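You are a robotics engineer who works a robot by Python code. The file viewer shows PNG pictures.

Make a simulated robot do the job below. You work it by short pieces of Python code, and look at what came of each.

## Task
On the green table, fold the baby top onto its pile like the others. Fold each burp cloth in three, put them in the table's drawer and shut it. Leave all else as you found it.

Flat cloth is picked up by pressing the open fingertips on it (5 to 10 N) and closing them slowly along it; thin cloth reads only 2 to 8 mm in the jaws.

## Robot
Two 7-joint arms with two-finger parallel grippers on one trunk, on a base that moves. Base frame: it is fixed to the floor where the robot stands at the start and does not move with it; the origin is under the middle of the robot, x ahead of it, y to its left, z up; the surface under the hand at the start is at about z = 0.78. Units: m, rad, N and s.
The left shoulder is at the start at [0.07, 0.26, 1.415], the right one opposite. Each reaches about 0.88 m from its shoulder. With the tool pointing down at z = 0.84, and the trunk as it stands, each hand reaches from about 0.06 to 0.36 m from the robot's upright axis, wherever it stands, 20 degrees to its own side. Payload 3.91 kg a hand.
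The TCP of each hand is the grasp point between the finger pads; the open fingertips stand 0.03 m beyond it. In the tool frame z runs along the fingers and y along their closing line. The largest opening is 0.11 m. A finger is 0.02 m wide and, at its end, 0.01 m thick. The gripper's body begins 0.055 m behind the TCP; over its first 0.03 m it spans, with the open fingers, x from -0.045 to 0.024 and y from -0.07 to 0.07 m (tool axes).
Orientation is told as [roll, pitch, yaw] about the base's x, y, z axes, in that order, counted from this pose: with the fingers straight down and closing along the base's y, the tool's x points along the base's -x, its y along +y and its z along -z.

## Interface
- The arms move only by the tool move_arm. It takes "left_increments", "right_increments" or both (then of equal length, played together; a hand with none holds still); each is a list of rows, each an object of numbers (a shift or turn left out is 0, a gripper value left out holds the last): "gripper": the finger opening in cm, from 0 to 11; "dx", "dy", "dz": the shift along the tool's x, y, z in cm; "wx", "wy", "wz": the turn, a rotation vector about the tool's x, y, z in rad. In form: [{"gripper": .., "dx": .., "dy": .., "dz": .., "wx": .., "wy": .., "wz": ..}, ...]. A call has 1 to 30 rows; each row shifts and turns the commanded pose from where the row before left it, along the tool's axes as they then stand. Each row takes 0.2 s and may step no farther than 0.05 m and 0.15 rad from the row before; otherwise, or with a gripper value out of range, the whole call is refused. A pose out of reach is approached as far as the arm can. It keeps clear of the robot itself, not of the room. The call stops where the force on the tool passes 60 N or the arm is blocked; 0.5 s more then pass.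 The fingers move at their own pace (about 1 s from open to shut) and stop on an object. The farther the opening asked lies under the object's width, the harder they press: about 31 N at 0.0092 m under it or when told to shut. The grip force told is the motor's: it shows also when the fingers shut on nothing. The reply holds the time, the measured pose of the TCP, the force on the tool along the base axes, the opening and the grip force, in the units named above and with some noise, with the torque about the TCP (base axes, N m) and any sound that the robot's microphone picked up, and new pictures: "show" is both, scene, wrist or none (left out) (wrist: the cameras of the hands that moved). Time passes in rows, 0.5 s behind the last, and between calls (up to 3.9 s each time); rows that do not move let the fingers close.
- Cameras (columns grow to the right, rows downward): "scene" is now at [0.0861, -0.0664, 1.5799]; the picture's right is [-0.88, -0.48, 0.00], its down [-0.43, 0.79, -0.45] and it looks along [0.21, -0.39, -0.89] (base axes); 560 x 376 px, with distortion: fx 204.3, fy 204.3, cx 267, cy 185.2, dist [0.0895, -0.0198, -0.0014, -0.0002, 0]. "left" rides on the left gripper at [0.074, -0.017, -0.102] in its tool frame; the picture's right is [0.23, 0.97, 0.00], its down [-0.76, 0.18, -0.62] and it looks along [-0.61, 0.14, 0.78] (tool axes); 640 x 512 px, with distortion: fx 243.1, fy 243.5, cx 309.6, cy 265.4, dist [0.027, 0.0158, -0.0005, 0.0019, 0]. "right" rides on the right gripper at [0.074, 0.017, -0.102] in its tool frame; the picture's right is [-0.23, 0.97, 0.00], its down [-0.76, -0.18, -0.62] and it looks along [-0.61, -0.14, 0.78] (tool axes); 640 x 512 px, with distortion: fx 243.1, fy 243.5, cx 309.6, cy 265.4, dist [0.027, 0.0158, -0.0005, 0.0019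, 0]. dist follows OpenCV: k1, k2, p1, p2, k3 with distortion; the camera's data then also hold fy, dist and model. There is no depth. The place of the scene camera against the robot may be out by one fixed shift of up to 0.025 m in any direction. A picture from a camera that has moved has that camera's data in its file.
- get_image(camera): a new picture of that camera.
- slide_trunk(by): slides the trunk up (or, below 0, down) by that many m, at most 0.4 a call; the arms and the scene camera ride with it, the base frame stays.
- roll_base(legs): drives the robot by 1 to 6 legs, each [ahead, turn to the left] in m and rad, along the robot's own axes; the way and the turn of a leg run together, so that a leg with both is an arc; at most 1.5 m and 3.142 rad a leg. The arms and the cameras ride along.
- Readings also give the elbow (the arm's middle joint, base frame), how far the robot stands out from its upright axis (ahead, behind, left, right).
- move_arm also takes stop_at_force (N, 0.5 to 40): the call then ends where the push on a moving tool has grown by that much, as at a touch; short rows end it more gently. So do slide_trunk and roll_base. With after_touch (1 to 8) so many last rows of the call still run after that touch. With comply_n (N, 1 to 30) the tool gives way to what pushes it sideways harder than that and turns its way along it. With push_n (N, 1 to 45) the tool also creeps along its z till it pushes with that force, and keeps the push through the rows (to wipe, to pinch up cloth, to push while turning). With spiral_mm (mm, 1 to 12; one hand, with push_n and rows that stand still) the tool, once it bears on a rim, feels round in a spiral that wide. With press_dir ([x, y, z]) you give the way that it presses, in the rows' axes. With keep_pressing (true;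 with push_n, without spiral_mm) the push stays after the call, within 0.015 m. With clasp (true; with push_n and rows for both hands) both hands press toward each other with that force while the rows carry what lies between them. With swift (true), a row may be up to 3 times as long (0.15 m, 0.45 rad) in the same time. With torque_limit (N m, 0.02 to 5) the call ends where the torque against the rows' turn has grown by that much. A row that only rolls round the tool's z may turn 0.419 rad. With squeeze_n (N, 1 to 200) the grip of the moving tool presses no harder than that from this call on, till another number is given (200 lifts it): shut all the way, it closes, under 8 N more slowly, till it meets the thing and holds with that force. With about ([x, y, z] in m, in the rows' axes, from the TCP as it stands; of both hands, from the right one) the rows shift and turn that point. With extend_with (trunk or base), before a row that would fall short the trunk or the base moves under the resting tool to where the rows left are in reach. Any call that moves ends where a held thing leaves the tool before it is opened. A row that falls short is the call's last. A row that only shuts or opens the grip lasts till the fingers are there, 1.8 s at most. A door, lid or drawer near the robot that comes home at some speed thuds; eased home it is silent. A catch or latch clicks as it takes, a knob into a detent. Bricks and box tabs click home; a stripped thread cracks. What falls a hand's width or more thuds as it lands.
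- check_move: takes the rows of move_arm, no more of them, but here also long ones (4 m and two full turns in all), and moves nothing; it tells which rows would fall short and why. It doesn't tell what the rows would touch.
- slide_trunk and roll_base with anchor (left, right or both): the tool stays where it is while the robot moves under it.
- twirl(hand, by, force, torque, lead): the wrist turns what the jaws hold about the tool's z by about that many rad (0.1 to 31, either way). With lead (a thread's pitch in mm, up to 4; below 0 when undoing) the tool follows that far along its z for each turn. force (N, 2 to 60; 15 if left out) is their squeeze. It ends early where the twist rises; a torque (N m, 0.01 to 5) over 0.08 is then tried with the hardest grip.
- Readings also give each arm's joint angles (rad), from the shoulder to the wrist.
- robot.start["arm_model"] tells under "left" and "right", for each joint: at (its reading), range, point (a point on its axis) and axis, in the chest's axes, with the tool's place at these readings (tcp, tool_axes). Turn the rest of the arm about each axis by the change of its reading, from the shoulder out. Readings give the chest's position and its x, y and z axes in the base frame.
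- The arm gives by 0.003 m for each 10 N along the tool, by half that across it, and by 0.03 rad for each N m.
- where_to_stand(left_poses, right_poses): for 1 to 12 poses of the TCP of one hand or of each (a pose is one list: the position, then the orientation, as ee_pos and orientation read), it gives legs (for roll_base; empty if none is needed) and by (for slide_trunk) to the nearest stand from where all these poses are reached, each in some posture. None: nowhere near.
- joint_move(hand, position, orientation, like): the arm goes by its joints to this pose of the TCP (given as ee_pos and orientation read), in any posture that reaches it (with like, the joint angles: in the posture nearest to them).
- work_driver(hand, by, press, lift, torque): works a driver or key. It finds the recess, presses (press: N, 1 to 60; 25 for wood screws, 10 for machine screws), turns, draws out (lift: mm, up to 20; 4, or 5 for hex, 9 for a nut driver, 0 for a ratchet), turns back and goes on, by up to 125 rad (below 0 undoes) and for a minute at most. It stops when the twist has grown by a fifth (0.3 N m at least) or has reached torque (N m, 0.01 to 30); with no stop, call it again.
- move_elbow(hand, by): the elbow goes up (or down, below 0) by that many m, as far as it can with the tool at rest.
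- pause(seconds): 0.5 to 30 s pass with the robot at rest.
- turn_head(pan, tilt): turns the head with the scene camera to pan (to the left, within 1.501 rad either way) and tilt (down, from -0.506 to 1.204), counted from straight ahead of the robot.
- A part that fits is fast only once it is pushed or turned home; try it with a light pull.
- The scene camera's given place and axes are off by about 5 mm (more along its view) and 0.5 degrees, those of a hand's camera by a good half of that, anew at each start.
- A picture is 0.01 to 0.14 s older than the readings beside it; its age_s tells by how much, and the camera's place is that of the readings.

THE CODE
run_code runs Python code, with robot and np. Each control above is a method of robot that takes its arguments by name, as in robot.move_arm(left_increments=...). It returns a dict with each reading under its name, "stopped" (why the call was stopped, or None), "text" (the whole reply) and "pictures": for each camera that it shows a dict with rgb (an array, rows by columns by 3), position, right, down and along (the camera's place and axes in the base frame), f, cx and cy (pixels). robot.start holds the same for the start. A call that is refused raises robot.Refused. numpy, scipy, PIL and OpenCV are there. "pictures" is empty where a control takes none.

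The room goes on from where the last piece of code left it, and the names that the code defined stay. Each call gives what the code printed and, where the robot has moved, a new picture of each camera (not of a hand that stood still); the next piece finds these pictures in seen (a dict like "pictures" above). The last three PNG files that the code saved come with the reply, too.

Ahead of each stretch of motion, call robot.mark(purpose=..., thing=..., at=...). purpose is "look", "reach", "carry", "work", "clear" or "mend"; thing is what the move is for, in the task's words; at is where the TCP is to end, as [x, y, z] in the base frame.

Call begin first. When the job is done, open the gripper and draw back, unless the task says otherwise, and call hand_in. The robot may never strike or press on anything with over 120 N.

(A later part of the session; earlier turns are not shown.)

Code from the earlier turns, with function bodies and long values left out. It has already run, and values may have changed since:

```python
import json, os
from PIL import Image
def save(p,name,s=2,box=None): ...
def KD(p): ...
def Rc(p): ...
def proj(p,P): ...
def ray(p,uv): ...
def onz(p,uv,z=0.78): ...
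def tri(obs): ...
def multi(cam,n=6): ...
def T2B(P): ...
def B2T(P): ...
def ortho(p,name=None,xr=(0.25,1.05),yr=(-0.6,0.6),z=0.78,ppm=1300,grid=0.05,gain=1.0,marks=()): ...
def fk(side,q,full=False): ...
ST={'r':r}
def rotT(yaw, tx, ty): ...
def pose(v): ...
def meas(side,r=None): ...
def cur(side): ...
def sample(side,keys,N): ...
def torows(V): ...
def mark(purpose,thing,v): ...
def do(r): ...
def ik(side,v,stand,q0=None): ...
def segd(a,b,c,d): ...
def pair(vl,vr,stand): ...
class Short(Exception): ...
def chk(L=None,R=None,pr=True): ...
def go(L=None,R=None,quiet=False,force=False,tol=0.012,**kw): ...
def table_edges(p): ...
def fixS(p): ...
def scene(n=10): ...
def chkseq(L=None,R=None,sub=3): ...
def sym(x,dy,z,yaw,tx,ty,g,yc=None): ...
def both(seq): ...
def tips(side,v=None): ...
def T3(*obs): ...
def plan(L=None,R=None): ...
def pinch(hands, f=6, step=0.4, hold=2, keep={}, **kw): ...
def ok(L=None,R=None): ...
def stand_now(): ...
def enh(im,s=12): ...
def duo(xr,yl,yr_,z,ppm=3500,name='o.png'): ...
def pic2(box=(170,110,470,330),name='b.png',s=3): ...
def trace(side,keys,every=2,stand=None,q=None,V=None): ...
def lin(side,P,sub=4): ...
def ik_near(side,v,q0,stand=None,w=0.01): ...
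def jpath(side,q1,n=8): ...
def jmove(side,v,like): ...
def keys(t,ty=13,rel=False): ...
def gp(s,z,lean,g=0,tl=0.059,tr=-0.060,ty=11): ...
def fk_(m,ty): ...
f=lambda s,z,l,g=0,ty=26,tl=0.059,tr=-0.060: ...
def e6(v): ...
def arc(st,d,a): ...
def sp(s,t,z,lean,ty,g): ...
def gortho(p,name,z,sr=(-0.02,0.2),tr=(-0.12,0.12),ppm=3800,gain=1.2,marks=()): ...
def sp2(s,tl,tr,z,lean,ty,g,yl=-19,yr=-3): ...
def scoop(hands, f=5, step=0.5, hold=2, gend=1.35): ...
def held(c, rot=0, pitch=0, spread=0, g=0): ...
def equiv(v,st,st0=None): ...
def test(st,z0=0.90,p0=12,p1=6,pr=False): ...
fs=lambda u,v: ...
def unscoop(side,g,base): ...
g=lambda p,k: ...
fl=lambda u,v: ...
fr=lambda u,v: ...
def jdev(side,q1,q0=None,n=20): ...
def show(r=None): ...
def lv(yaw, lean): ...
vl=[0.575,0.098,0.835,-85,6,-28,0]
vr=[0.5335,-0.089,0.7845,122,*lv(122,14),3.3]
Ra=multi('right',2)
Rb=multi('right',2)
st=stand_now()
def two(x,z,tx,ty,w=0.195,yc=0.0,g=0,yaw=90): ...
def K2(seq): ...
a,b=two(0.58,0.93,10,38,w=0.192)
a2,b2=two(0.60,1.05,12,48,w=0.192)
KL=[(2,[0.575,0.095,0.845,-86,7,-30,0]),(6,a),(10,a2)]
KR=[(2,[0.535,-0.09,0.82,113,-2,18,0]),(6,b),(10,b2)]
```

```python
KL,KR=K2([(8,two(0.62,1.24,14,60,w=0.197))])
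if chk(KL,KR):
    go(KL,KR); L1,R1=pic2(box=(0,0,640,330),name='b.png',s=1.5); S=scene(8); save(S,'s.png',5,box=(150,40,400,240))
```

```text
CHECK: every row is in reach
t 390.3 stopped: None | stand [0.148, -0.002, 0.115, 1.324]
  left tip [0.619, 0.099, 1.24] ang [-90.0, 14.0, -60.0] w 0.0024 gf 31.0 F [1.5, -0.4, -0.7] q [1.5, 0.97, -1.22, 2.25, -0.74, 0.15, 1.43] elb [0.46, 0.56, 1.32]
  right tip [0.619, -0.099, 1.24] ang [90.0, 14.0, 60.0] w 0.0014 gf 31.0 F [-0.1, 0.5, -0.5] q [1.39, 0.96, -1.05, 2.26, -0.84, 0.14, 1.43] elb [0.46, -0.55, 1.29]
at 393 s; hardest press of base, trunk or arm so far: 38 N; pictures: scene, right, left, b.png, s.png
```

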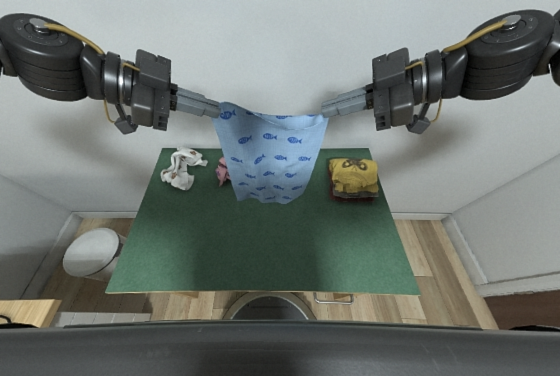

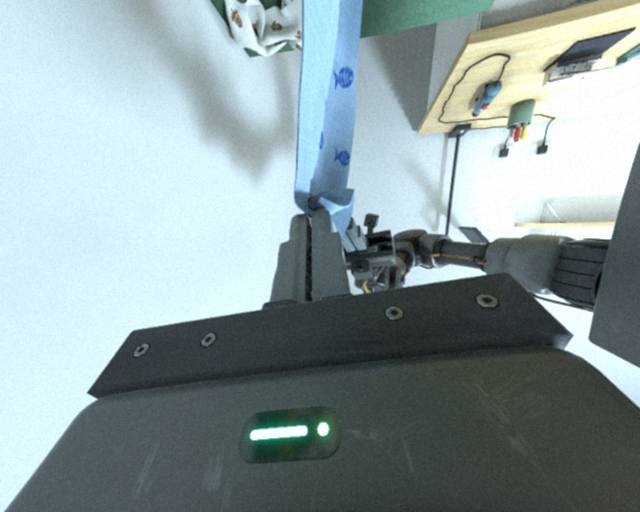

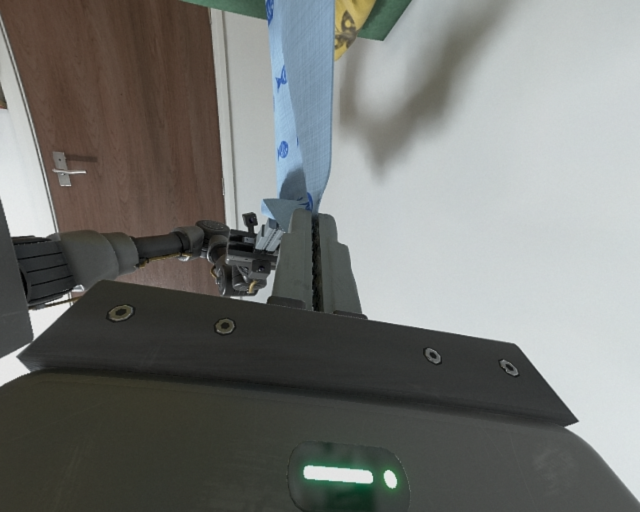

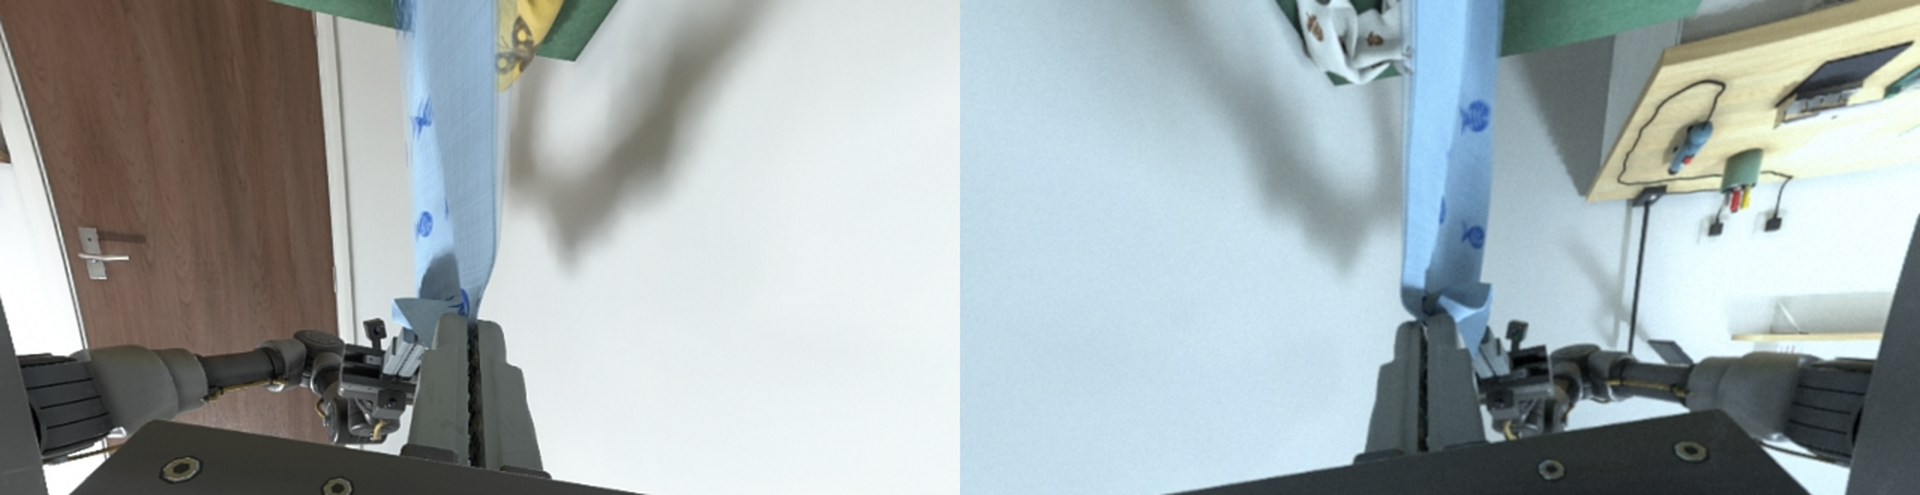

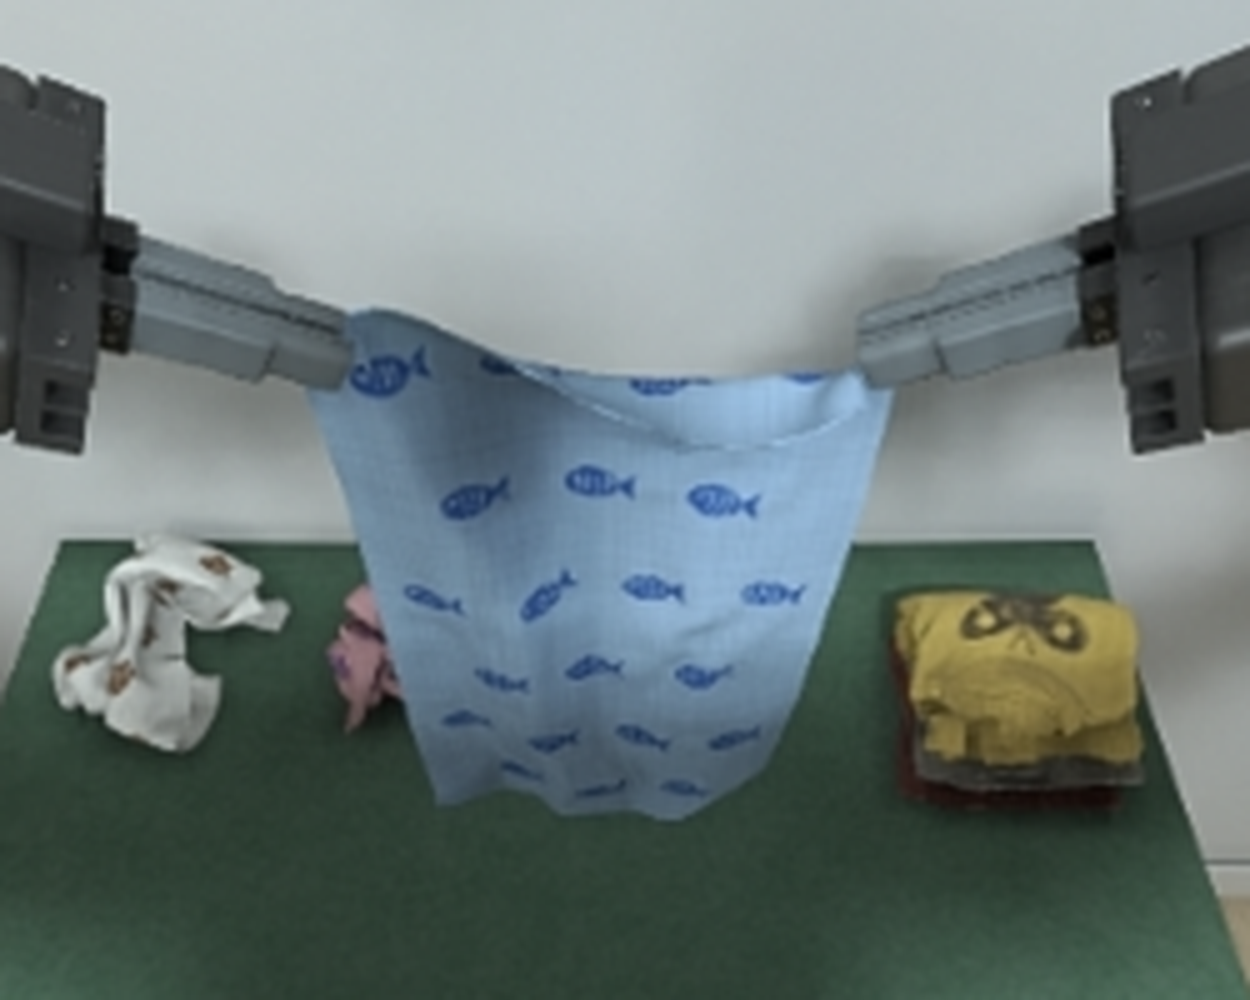

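```python
def onx(p,uv,x):
    o=B2T(p['position']); d=B2T(ray(p,np.array(uv,float))); t=(x-o[0])/d[:,0]; return (o+d*t[:,None]).round(3)
S=scene(8)
uv=[(150+u/5,40+v/5) for u,v in ((438,803),(570,815),(680,818),(770,765),(312,395),(890,390),(690,448),(400,660),(830,610))]
for x in (0.61,0.63): print(onx(S,uv,x).tolist())
save(S,'s.png',9,box=(205,90,345,215))
```

```text
[[0.61, 0.119, 0.882], [0.61, 0.029, 0.865], [0.61, -0.048, 0.861], [0.61, -0.099, 0.934], [0.61, 0.127, 1.222], [0.61, -0.102, 1.224], [0.61, -0.026, 1.196], [0.61, 0.12, 1.046], [0.61, -0.106, 1.089]]
[[0.63, 0.125, 0.845], [0.63, 0.03, 0.827], [0.63, -0.052, 0.823], [0.63, -0.106, 0.9], [0.63, 0.133, 1.205], [0.63, -0.109, 1.208], [0.63, -0.028, 1.178], [0.63, 0.126, 1.019], [0.63, -0.114, 1.064]]
at 393 s; hardest press of base, trunk or arm so far: 38 N; pictures: s.png
```

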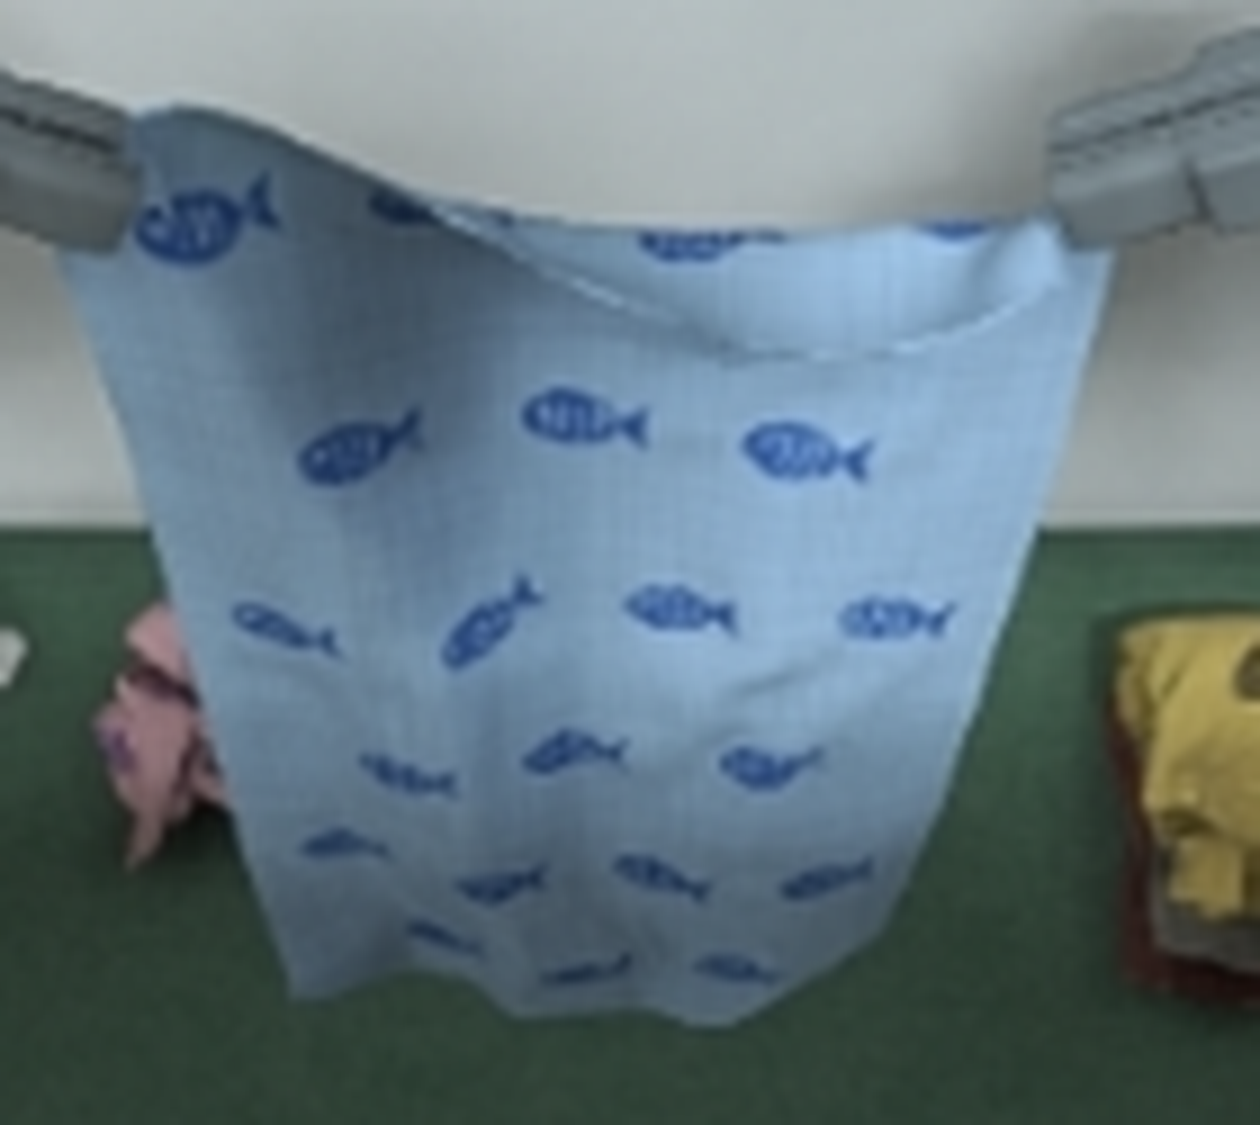

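```python
YC=-0.02; Wg=0.197
KL,KR=K2([(4,two(0.695,1.215,14,58,Wg,YC)),(7,two(0.675,1.175,14,56,Wg,YC)),(12,two(0.585,1.10,10,52,Wg,YC)),(18,two(0.495,1.03,4,48,Wg,YC))])
mark('work','burp cloth',KL[-1][1])
if chk(KL,KR):
    go(KL,KR); L1,R1=pic2(box=(0,0,640,330),name='b.png',s=1.5); S=scene(10); save(S,'s.png',6,box=(180,130,380,290))
    ortho(S,'o.png',xr=(0.44,0.80),yr=(-0.2,0.16),z=0.782,ppm=2500,grid=0.02,gain=1.3)
```

```text
CHECK: every row is in reach
t 397.2 stopped: None | stand [0.148, -0.002, 0.115, 1.322]
  left tip [0.496, 0.078, 1.03] ang [-90.0, 4.0, -48.0] w 0.0024 gf 31.1 F [1.0, -0.5, -0.7] q [1.15, 0.87, -1.45, 2.45, -0.76, -0.28, 1.28] elb [0.46, 0.53, 1.22]
  right tip [0.496, -0.118, 1.03] ang [90.0, 4.0, 48.0] w 0.0014 gf 31.3 F [0.0, 0.8, -0.5] q [1.0, 1.02, -1.27, 2.46, -0.82, -0.16, 1.19] elb [0.42, -0.56, 1.21]
at 397 s; hardest press of base, trunk or arm so far: 38 N; pictures: scene, right, left, b.png, s.png, o.png
```

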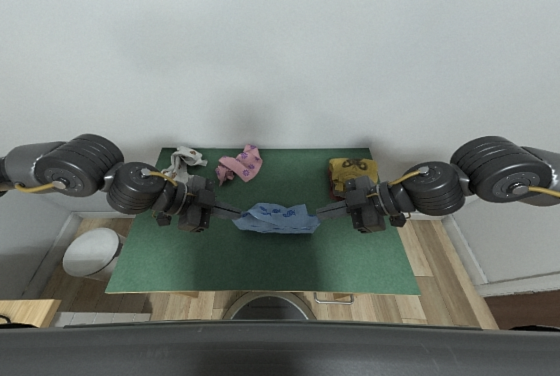

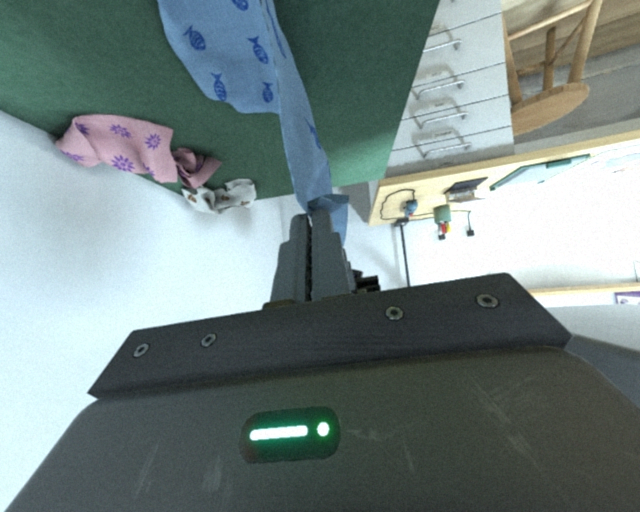

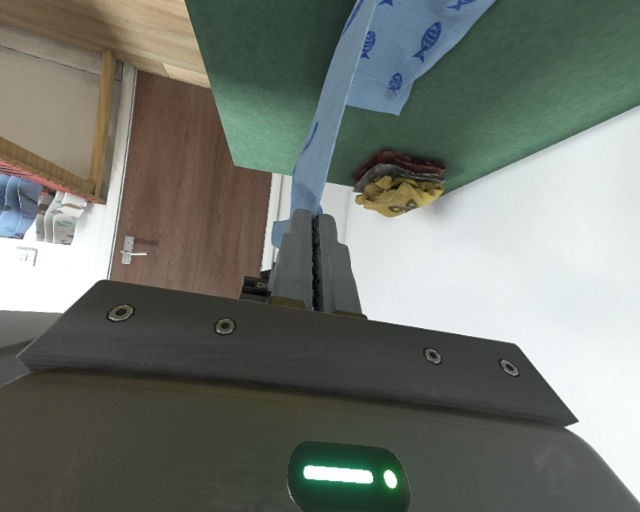

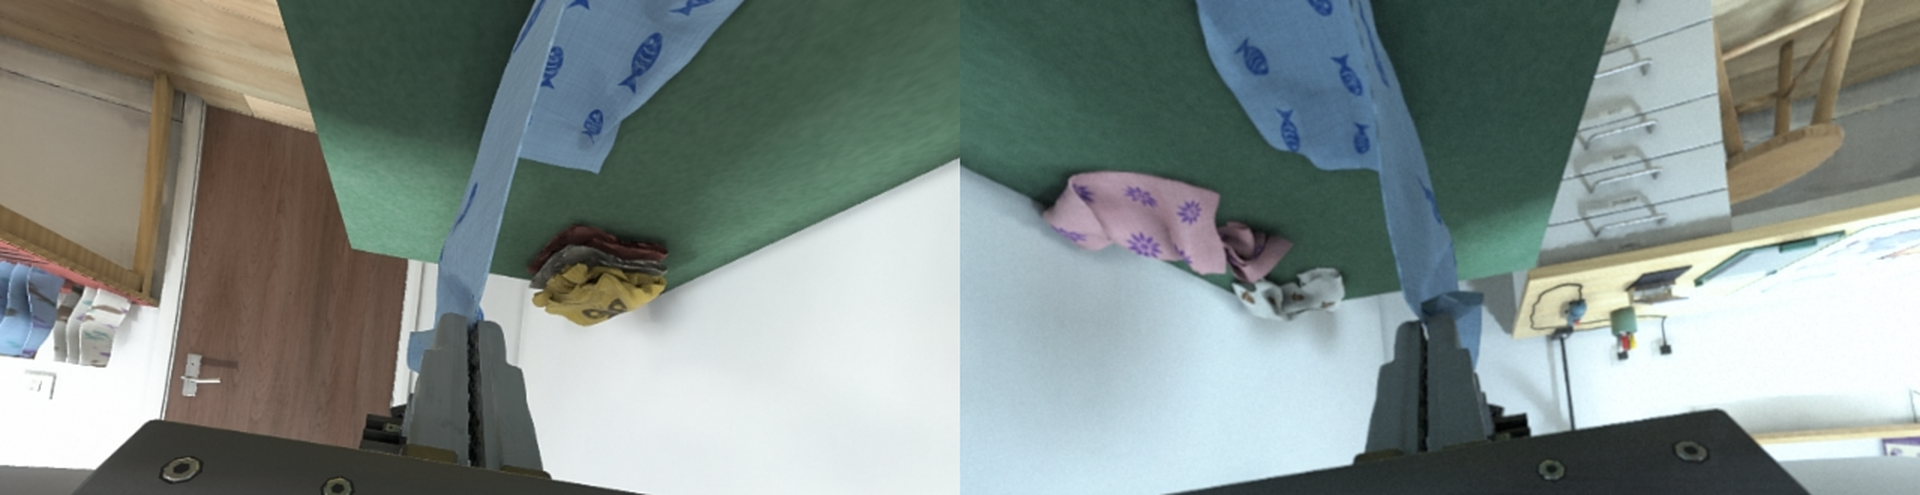

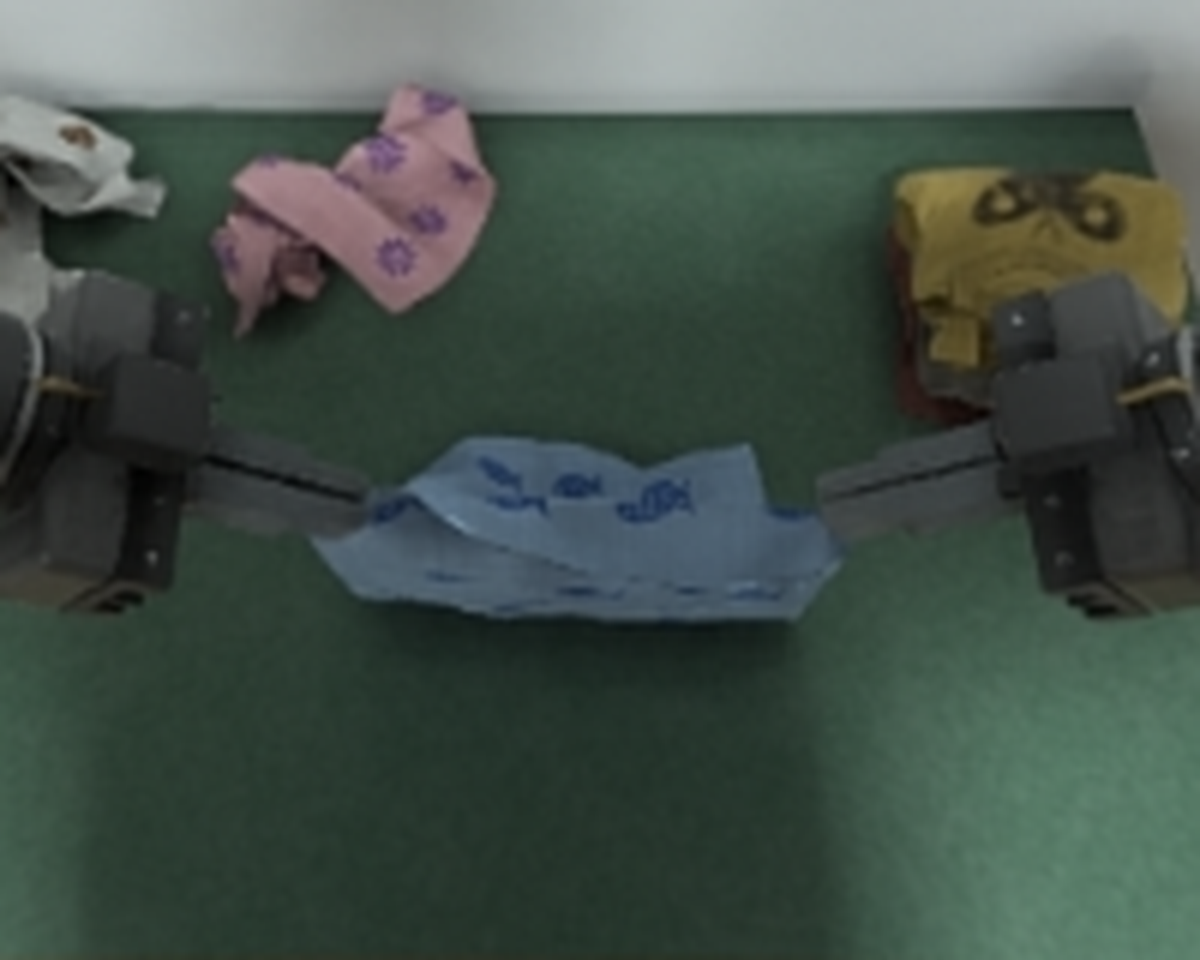

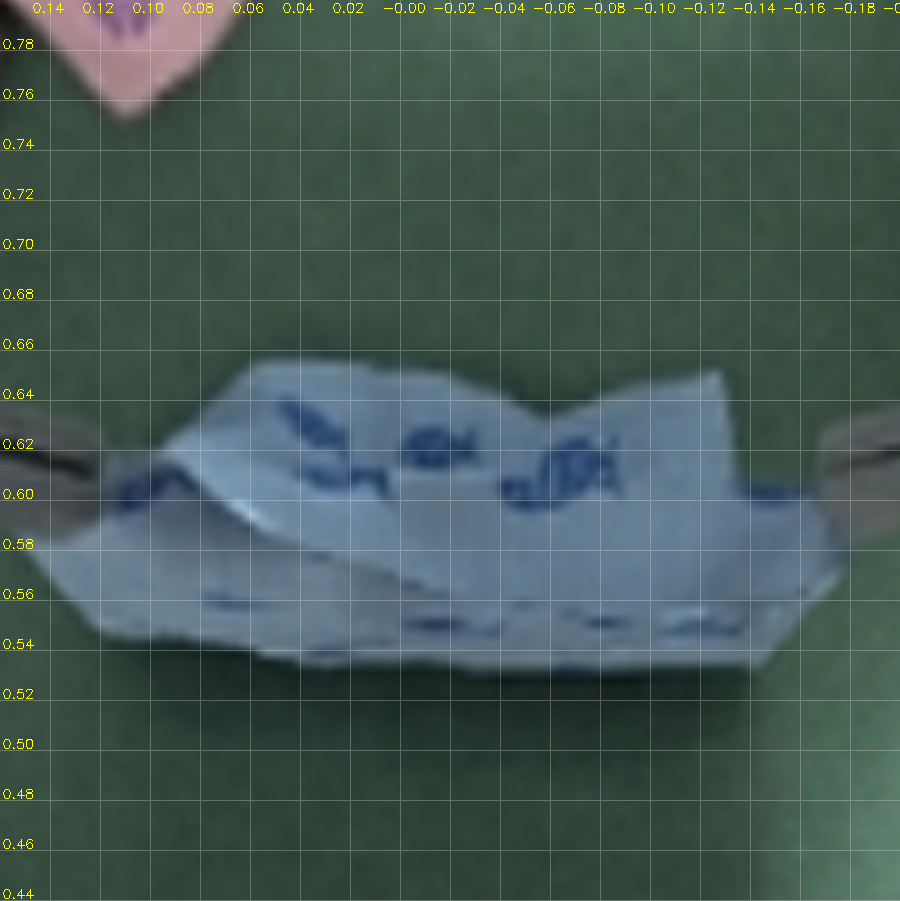

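```python
L1=multi('left',5);R1=multi('right',5)
i1=ortho(L1,'_a.png',xr=(0.48,0.72),yr=(-0.17,0.13),z=0.783,ppm=3000,grid=0.02,gain=1.3)
i2=ortho(R1,'_b.png',xr=(0.48,0.72),yr=(-0.17,0.13),z=0.783,ppm=3000,grid=0.02,gain=1.3)
os.remove('_a.png');os.remove('_b.png'); Image.fromarray(np.hstack([i1,i2])).save('o.png')
Image.fromarray(np.hstack([g(L1,1.3)['rgb'][0:130,330:510],g(R1,1.3)['rgb'][0:130,140:320]])).resize((1800,650),Image.LANCZOS).save('b.png')
```

```text
at 397 s; hardest press of base, trunk or arm so far: 38 N; pictures: o.png, b.png
```

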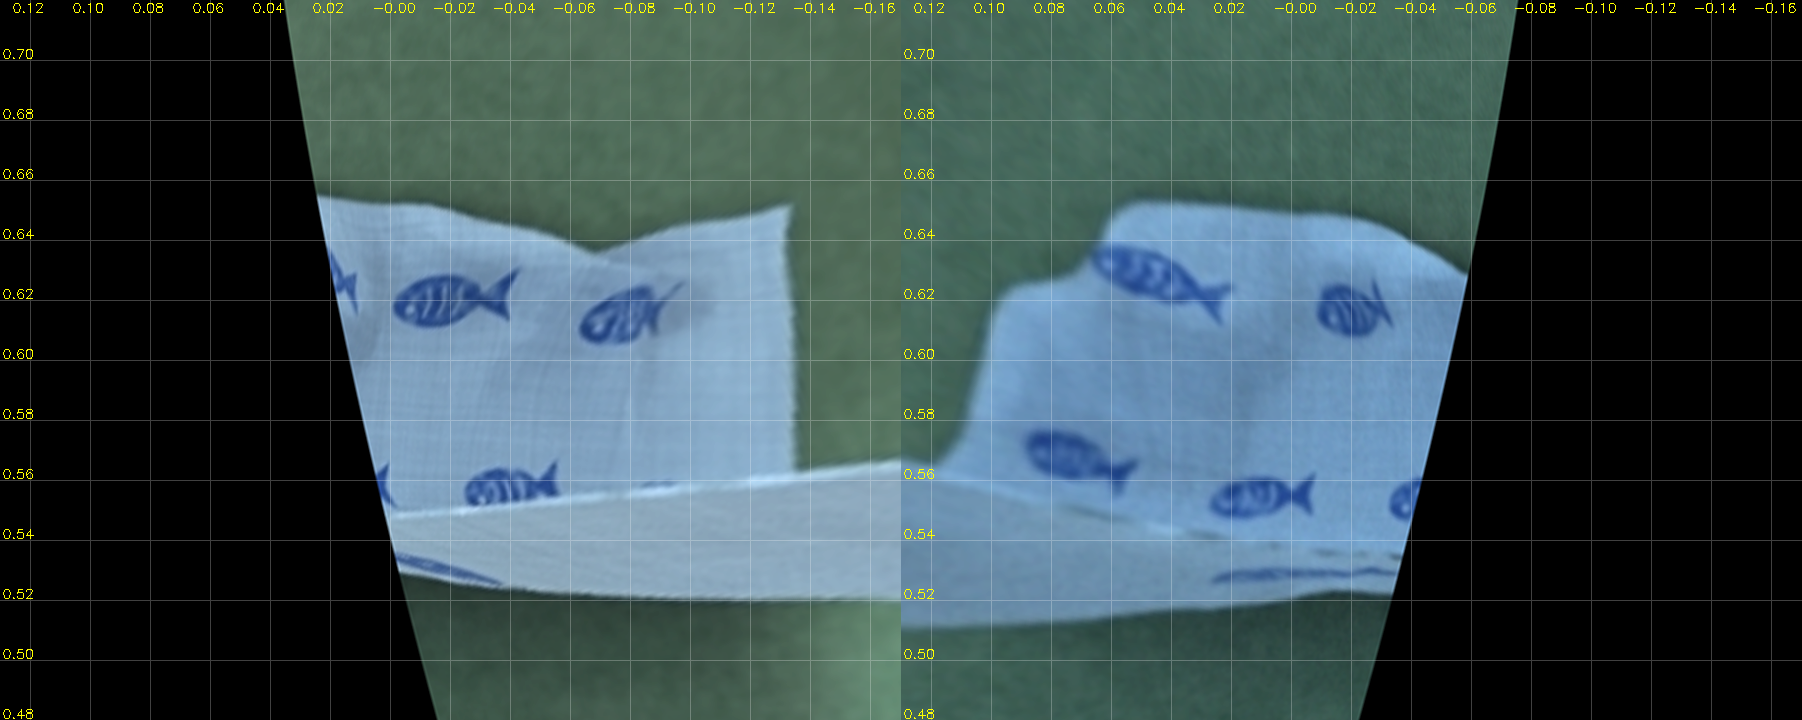

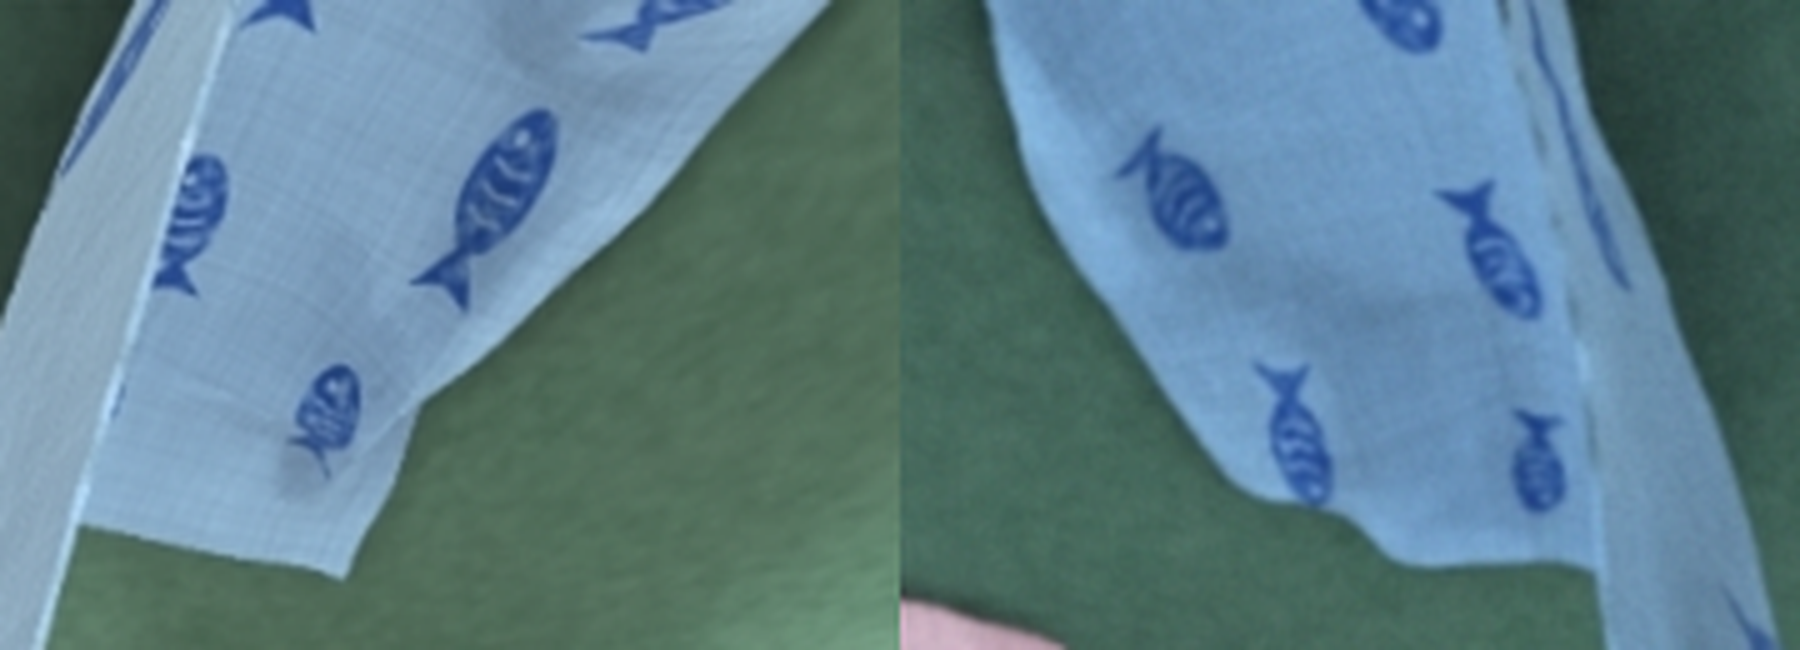

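```python
KL,KR=K2([(5,two(0.60,1.135,10,53,Wg,YC)),(9,two(0.695,1.19,14,57,Wg,YC)),(11,two(0.715,1.188,15,57,Wg,YC)),(14,two(0.67,1.172,14,56,Wg,YC)),(18,two(0.595,1.148,11,54,Wg,YC)),(24,two(0.515,1.075,6,50,Wg,YC)),(27,two(0.485,1.04,4,48,Wg,YC))])
mark('mend','burp cloth',KL[-1][1])
def endlook(xr=(0.48,0.72),yr=(-0.17,0.13)):
    L1=multi('left',4);R1=multi('right',4)
    i1=ortho(L1,'_a.png',xr=xr,yr=yr,z=0.783,ppm=3000,grid=0.02,gain=1.3); i2=ortho(R1,'_b.png',xr=xr,yr=yr,z=0.783,ppm=3000,grid=0.02,gain=1.3)
    os.remove('_a.png');os.remove('_b.png'); Image.fromarray(np.hstack([i1,i2])).save('o.png'); return L1,R1
if chk(KL,KR):
    go(KL,KR); L1,R1=endlook()
    S=scene(10); ortho(S,'s.png',xr=(0.44,0.80),yr=(-0.2,0.16),z=0.782,ppm=2500,grid=0.02,gain=1.3)
```

```text
CHECK: every row is in reach
t 403.3 stopped: None | stand [0.148, -0.002, 0.115, 1.322]
  left tip [0.485, 0.079, 1.04] ang [-90.0, 4.0, -48.0] w 0.0024 gf 30.6 F [1.3, -0.5, -0.4] q [1.17, 0.88, -1.45, 2.51, -0.78, -0.3, 1.35] elb [0.46, 0.53, 1.22]
  right tip [0.485, -0.119, 1.04] ang [90.0, 4.0, 48.0] w 0.0014 gf 30.8 F [-0.3, 0.8, -0.5] q [1.16, 1.04, -1.44, 2.51, -0.74, -0.18, 1.24] elb [0.42, -0.57, 1.24]
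at 404 s; hardest press of base, trunk or arm so far: 38 N; pictures: scene, right, left, o.png, s.png
```

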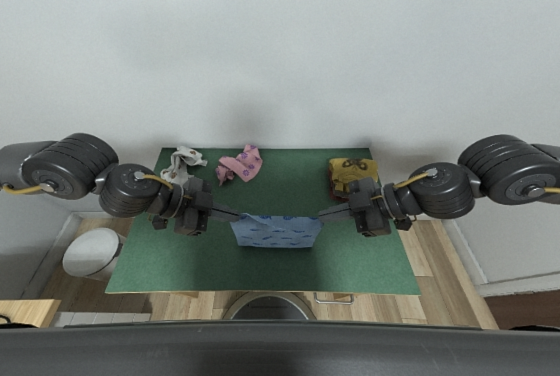

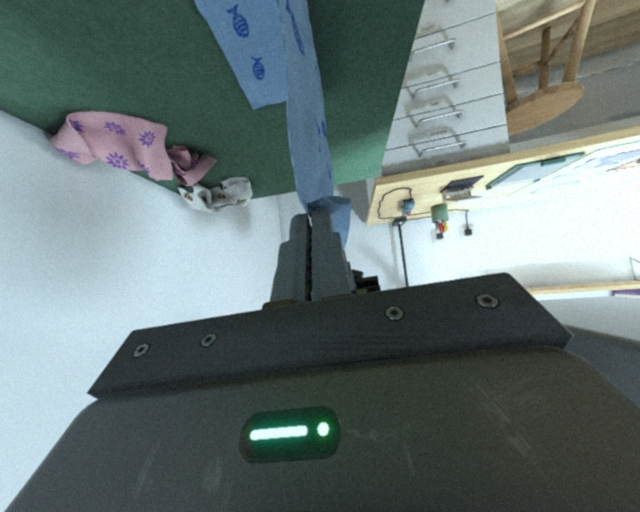

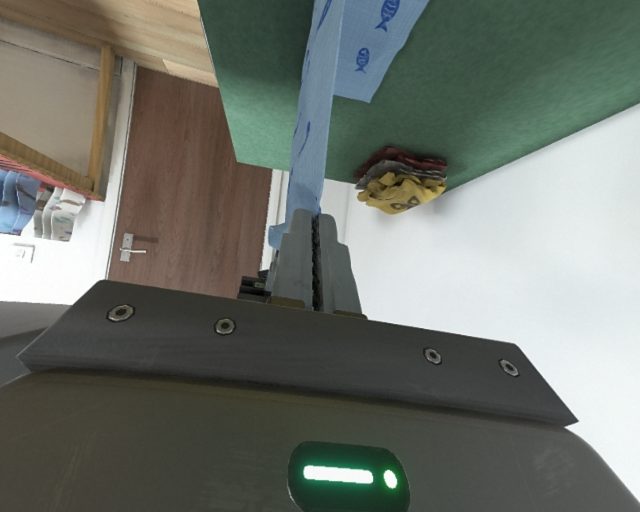

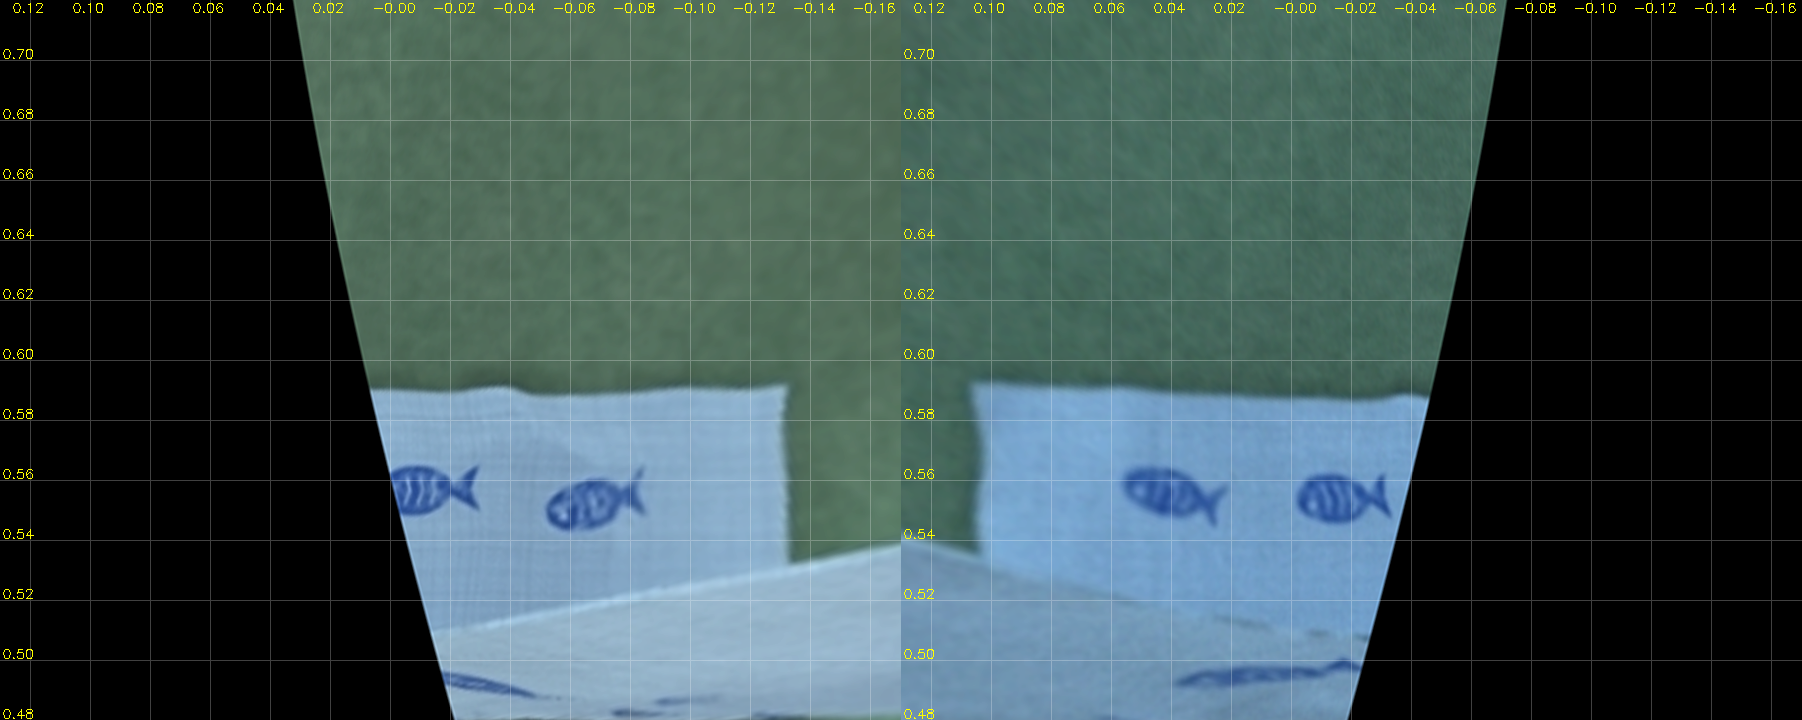

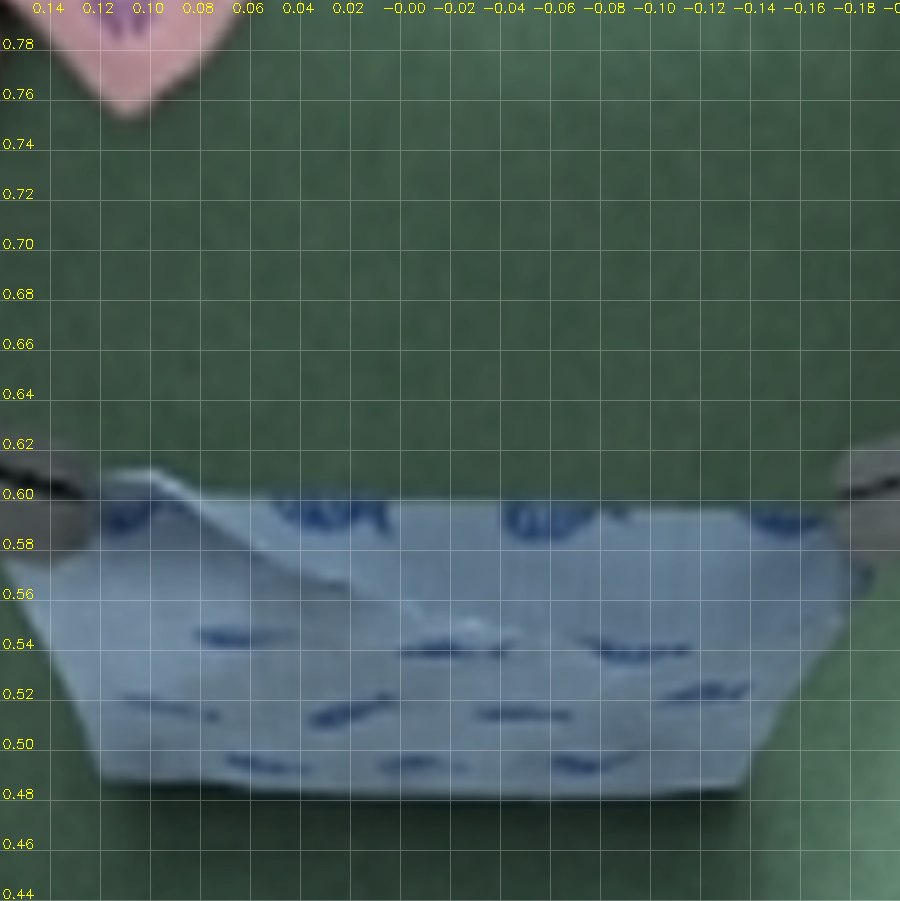

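```python
YC=-0.017
KL,KR=K2([(3,two(0.473,1.016,0,47,Wg,YC)),(7,two(0.52,0.975,-3,44,Wg,YC)),(13,two(0.595,0.90,-4,40,Wg,YC))])
mark('work','burp cloth',KL[-1][1])
if chk(KL,KR):
    go(KL,KR); L1,R1=pic2(box=(100,0,540,300),name='b.png',s=2.1)
    S=scene(10); ortho(S,'s.png',xr=(0.40,0.70),yr=(-0.2,0.16),z=0.785,ppm=2500,grid=0.02,gain=1.3)
```

```text
CHECK: every row is in reach
t 406.9 stopped: None | stand [0.148, -0.002, 0.115, 1.322]
  left tip [0.595, 0.082, 0.899] ang [-90.0, -4.0, -40.0] w 0.0024 gf 30.6 F [0.7, -0.3, -0.3] q [1.1, 0.66, -1.56, 1.82, -0.8, 0.0, 0.97] elb [0.5, 0.47, 1.18]
  right tip [0.595, -0.117, 0.9] ang [90.0, -4.0, 40.0] w 0.0014 gf 30.8 F [-0.2, 0.9, -0.4] q [1.1, 0.76, -1.55, 1.83, -0.8, 0.05, 0.93] elb [0.49, -0.5, 1.19]
at 407 s; hardest press of base, trunk or arm so far: 38 N; pictures: scene, right, left, b.png, s.png
```

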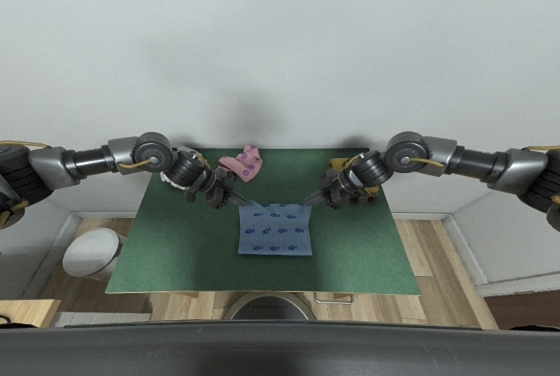

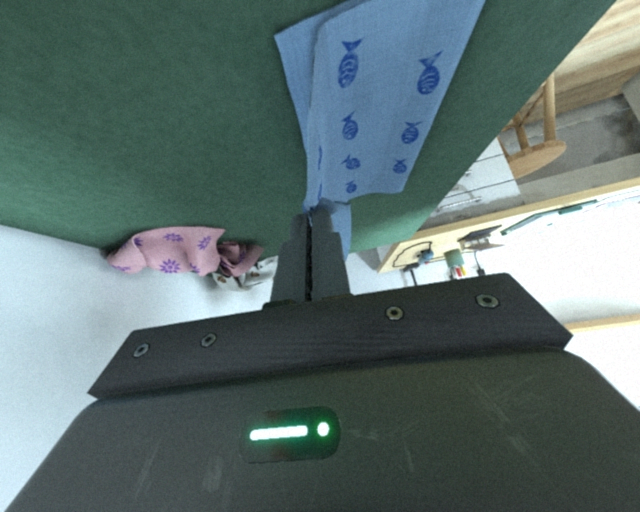

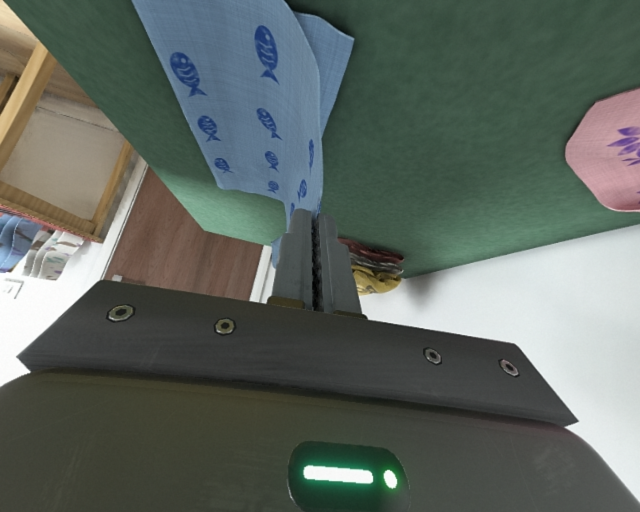

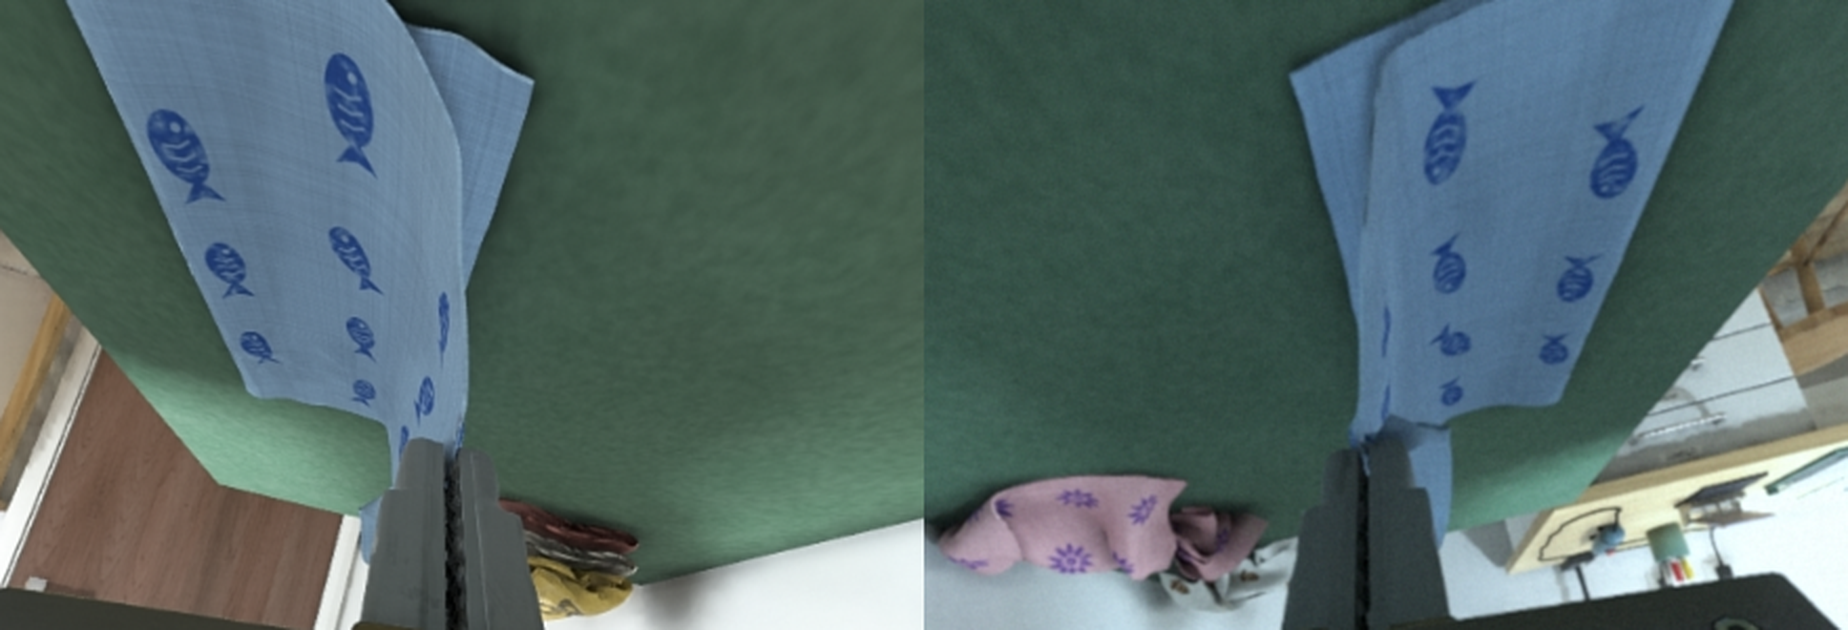

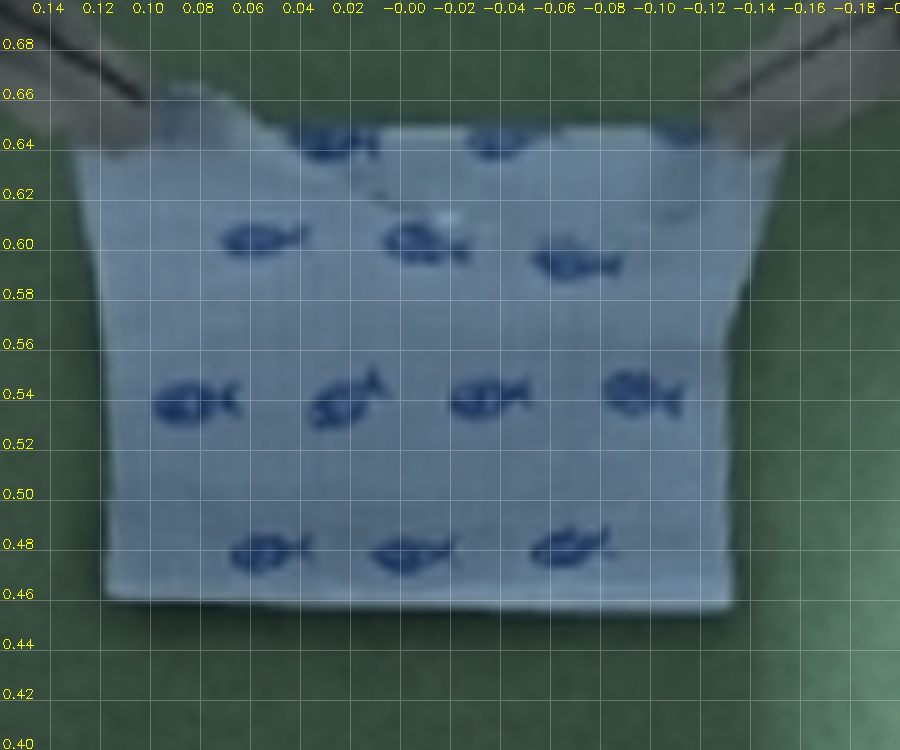

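```python
YC=-0.015
KL,KR=K2([(2,two(0.592,0.888,-2,39,Wg,YC)),(6,two(0.54,0.853,12,33,Wg,YC)),(11,two(0.487,0.812,24,28,Wg,YC))])
if chk(KL,KR):
    go(KL,KR); L1,R1=pic2(box=(100,30,540,300),name='b.png',s=2.1)
    S=scene(10); ortho(S,'s.png',xr=(0.40,0.70),yr=(-0.2,0.16),z=0.79,ppm=2500,grid=0.02,gain=1.3)
```

```text
CHECK: every row is in reach
t 409.9 stopped: None | stand [0.148, -0.002, 0.115, 1.322]
  left tip [0.486, 0.083, 0.813] ang [-90.0, 24.0, -28.0] w 0.0024 gf 31.5 F [0.7, -1.4, -0.1] q [0.6, 0.7, -1.68, 2.15, -0.07, -0.97, 0.28] elb [0.39, 0.48, 1.07]
  right tip [0.487, -0.115, 0.812] ang [90.0, 24.0, 28.0] w 0.0014 gf 30.6 F [0.1, 1.6, 0.0] q [0.56, 0.81, -1.65, 2.17, -0.04, -0.89, 0.22] elb [0.37, -0.51, 1.08]
at 410 s; hardest press of base, trunk or arm so far: 38 N; pictures: scene, right, left, b.png, s.png
```

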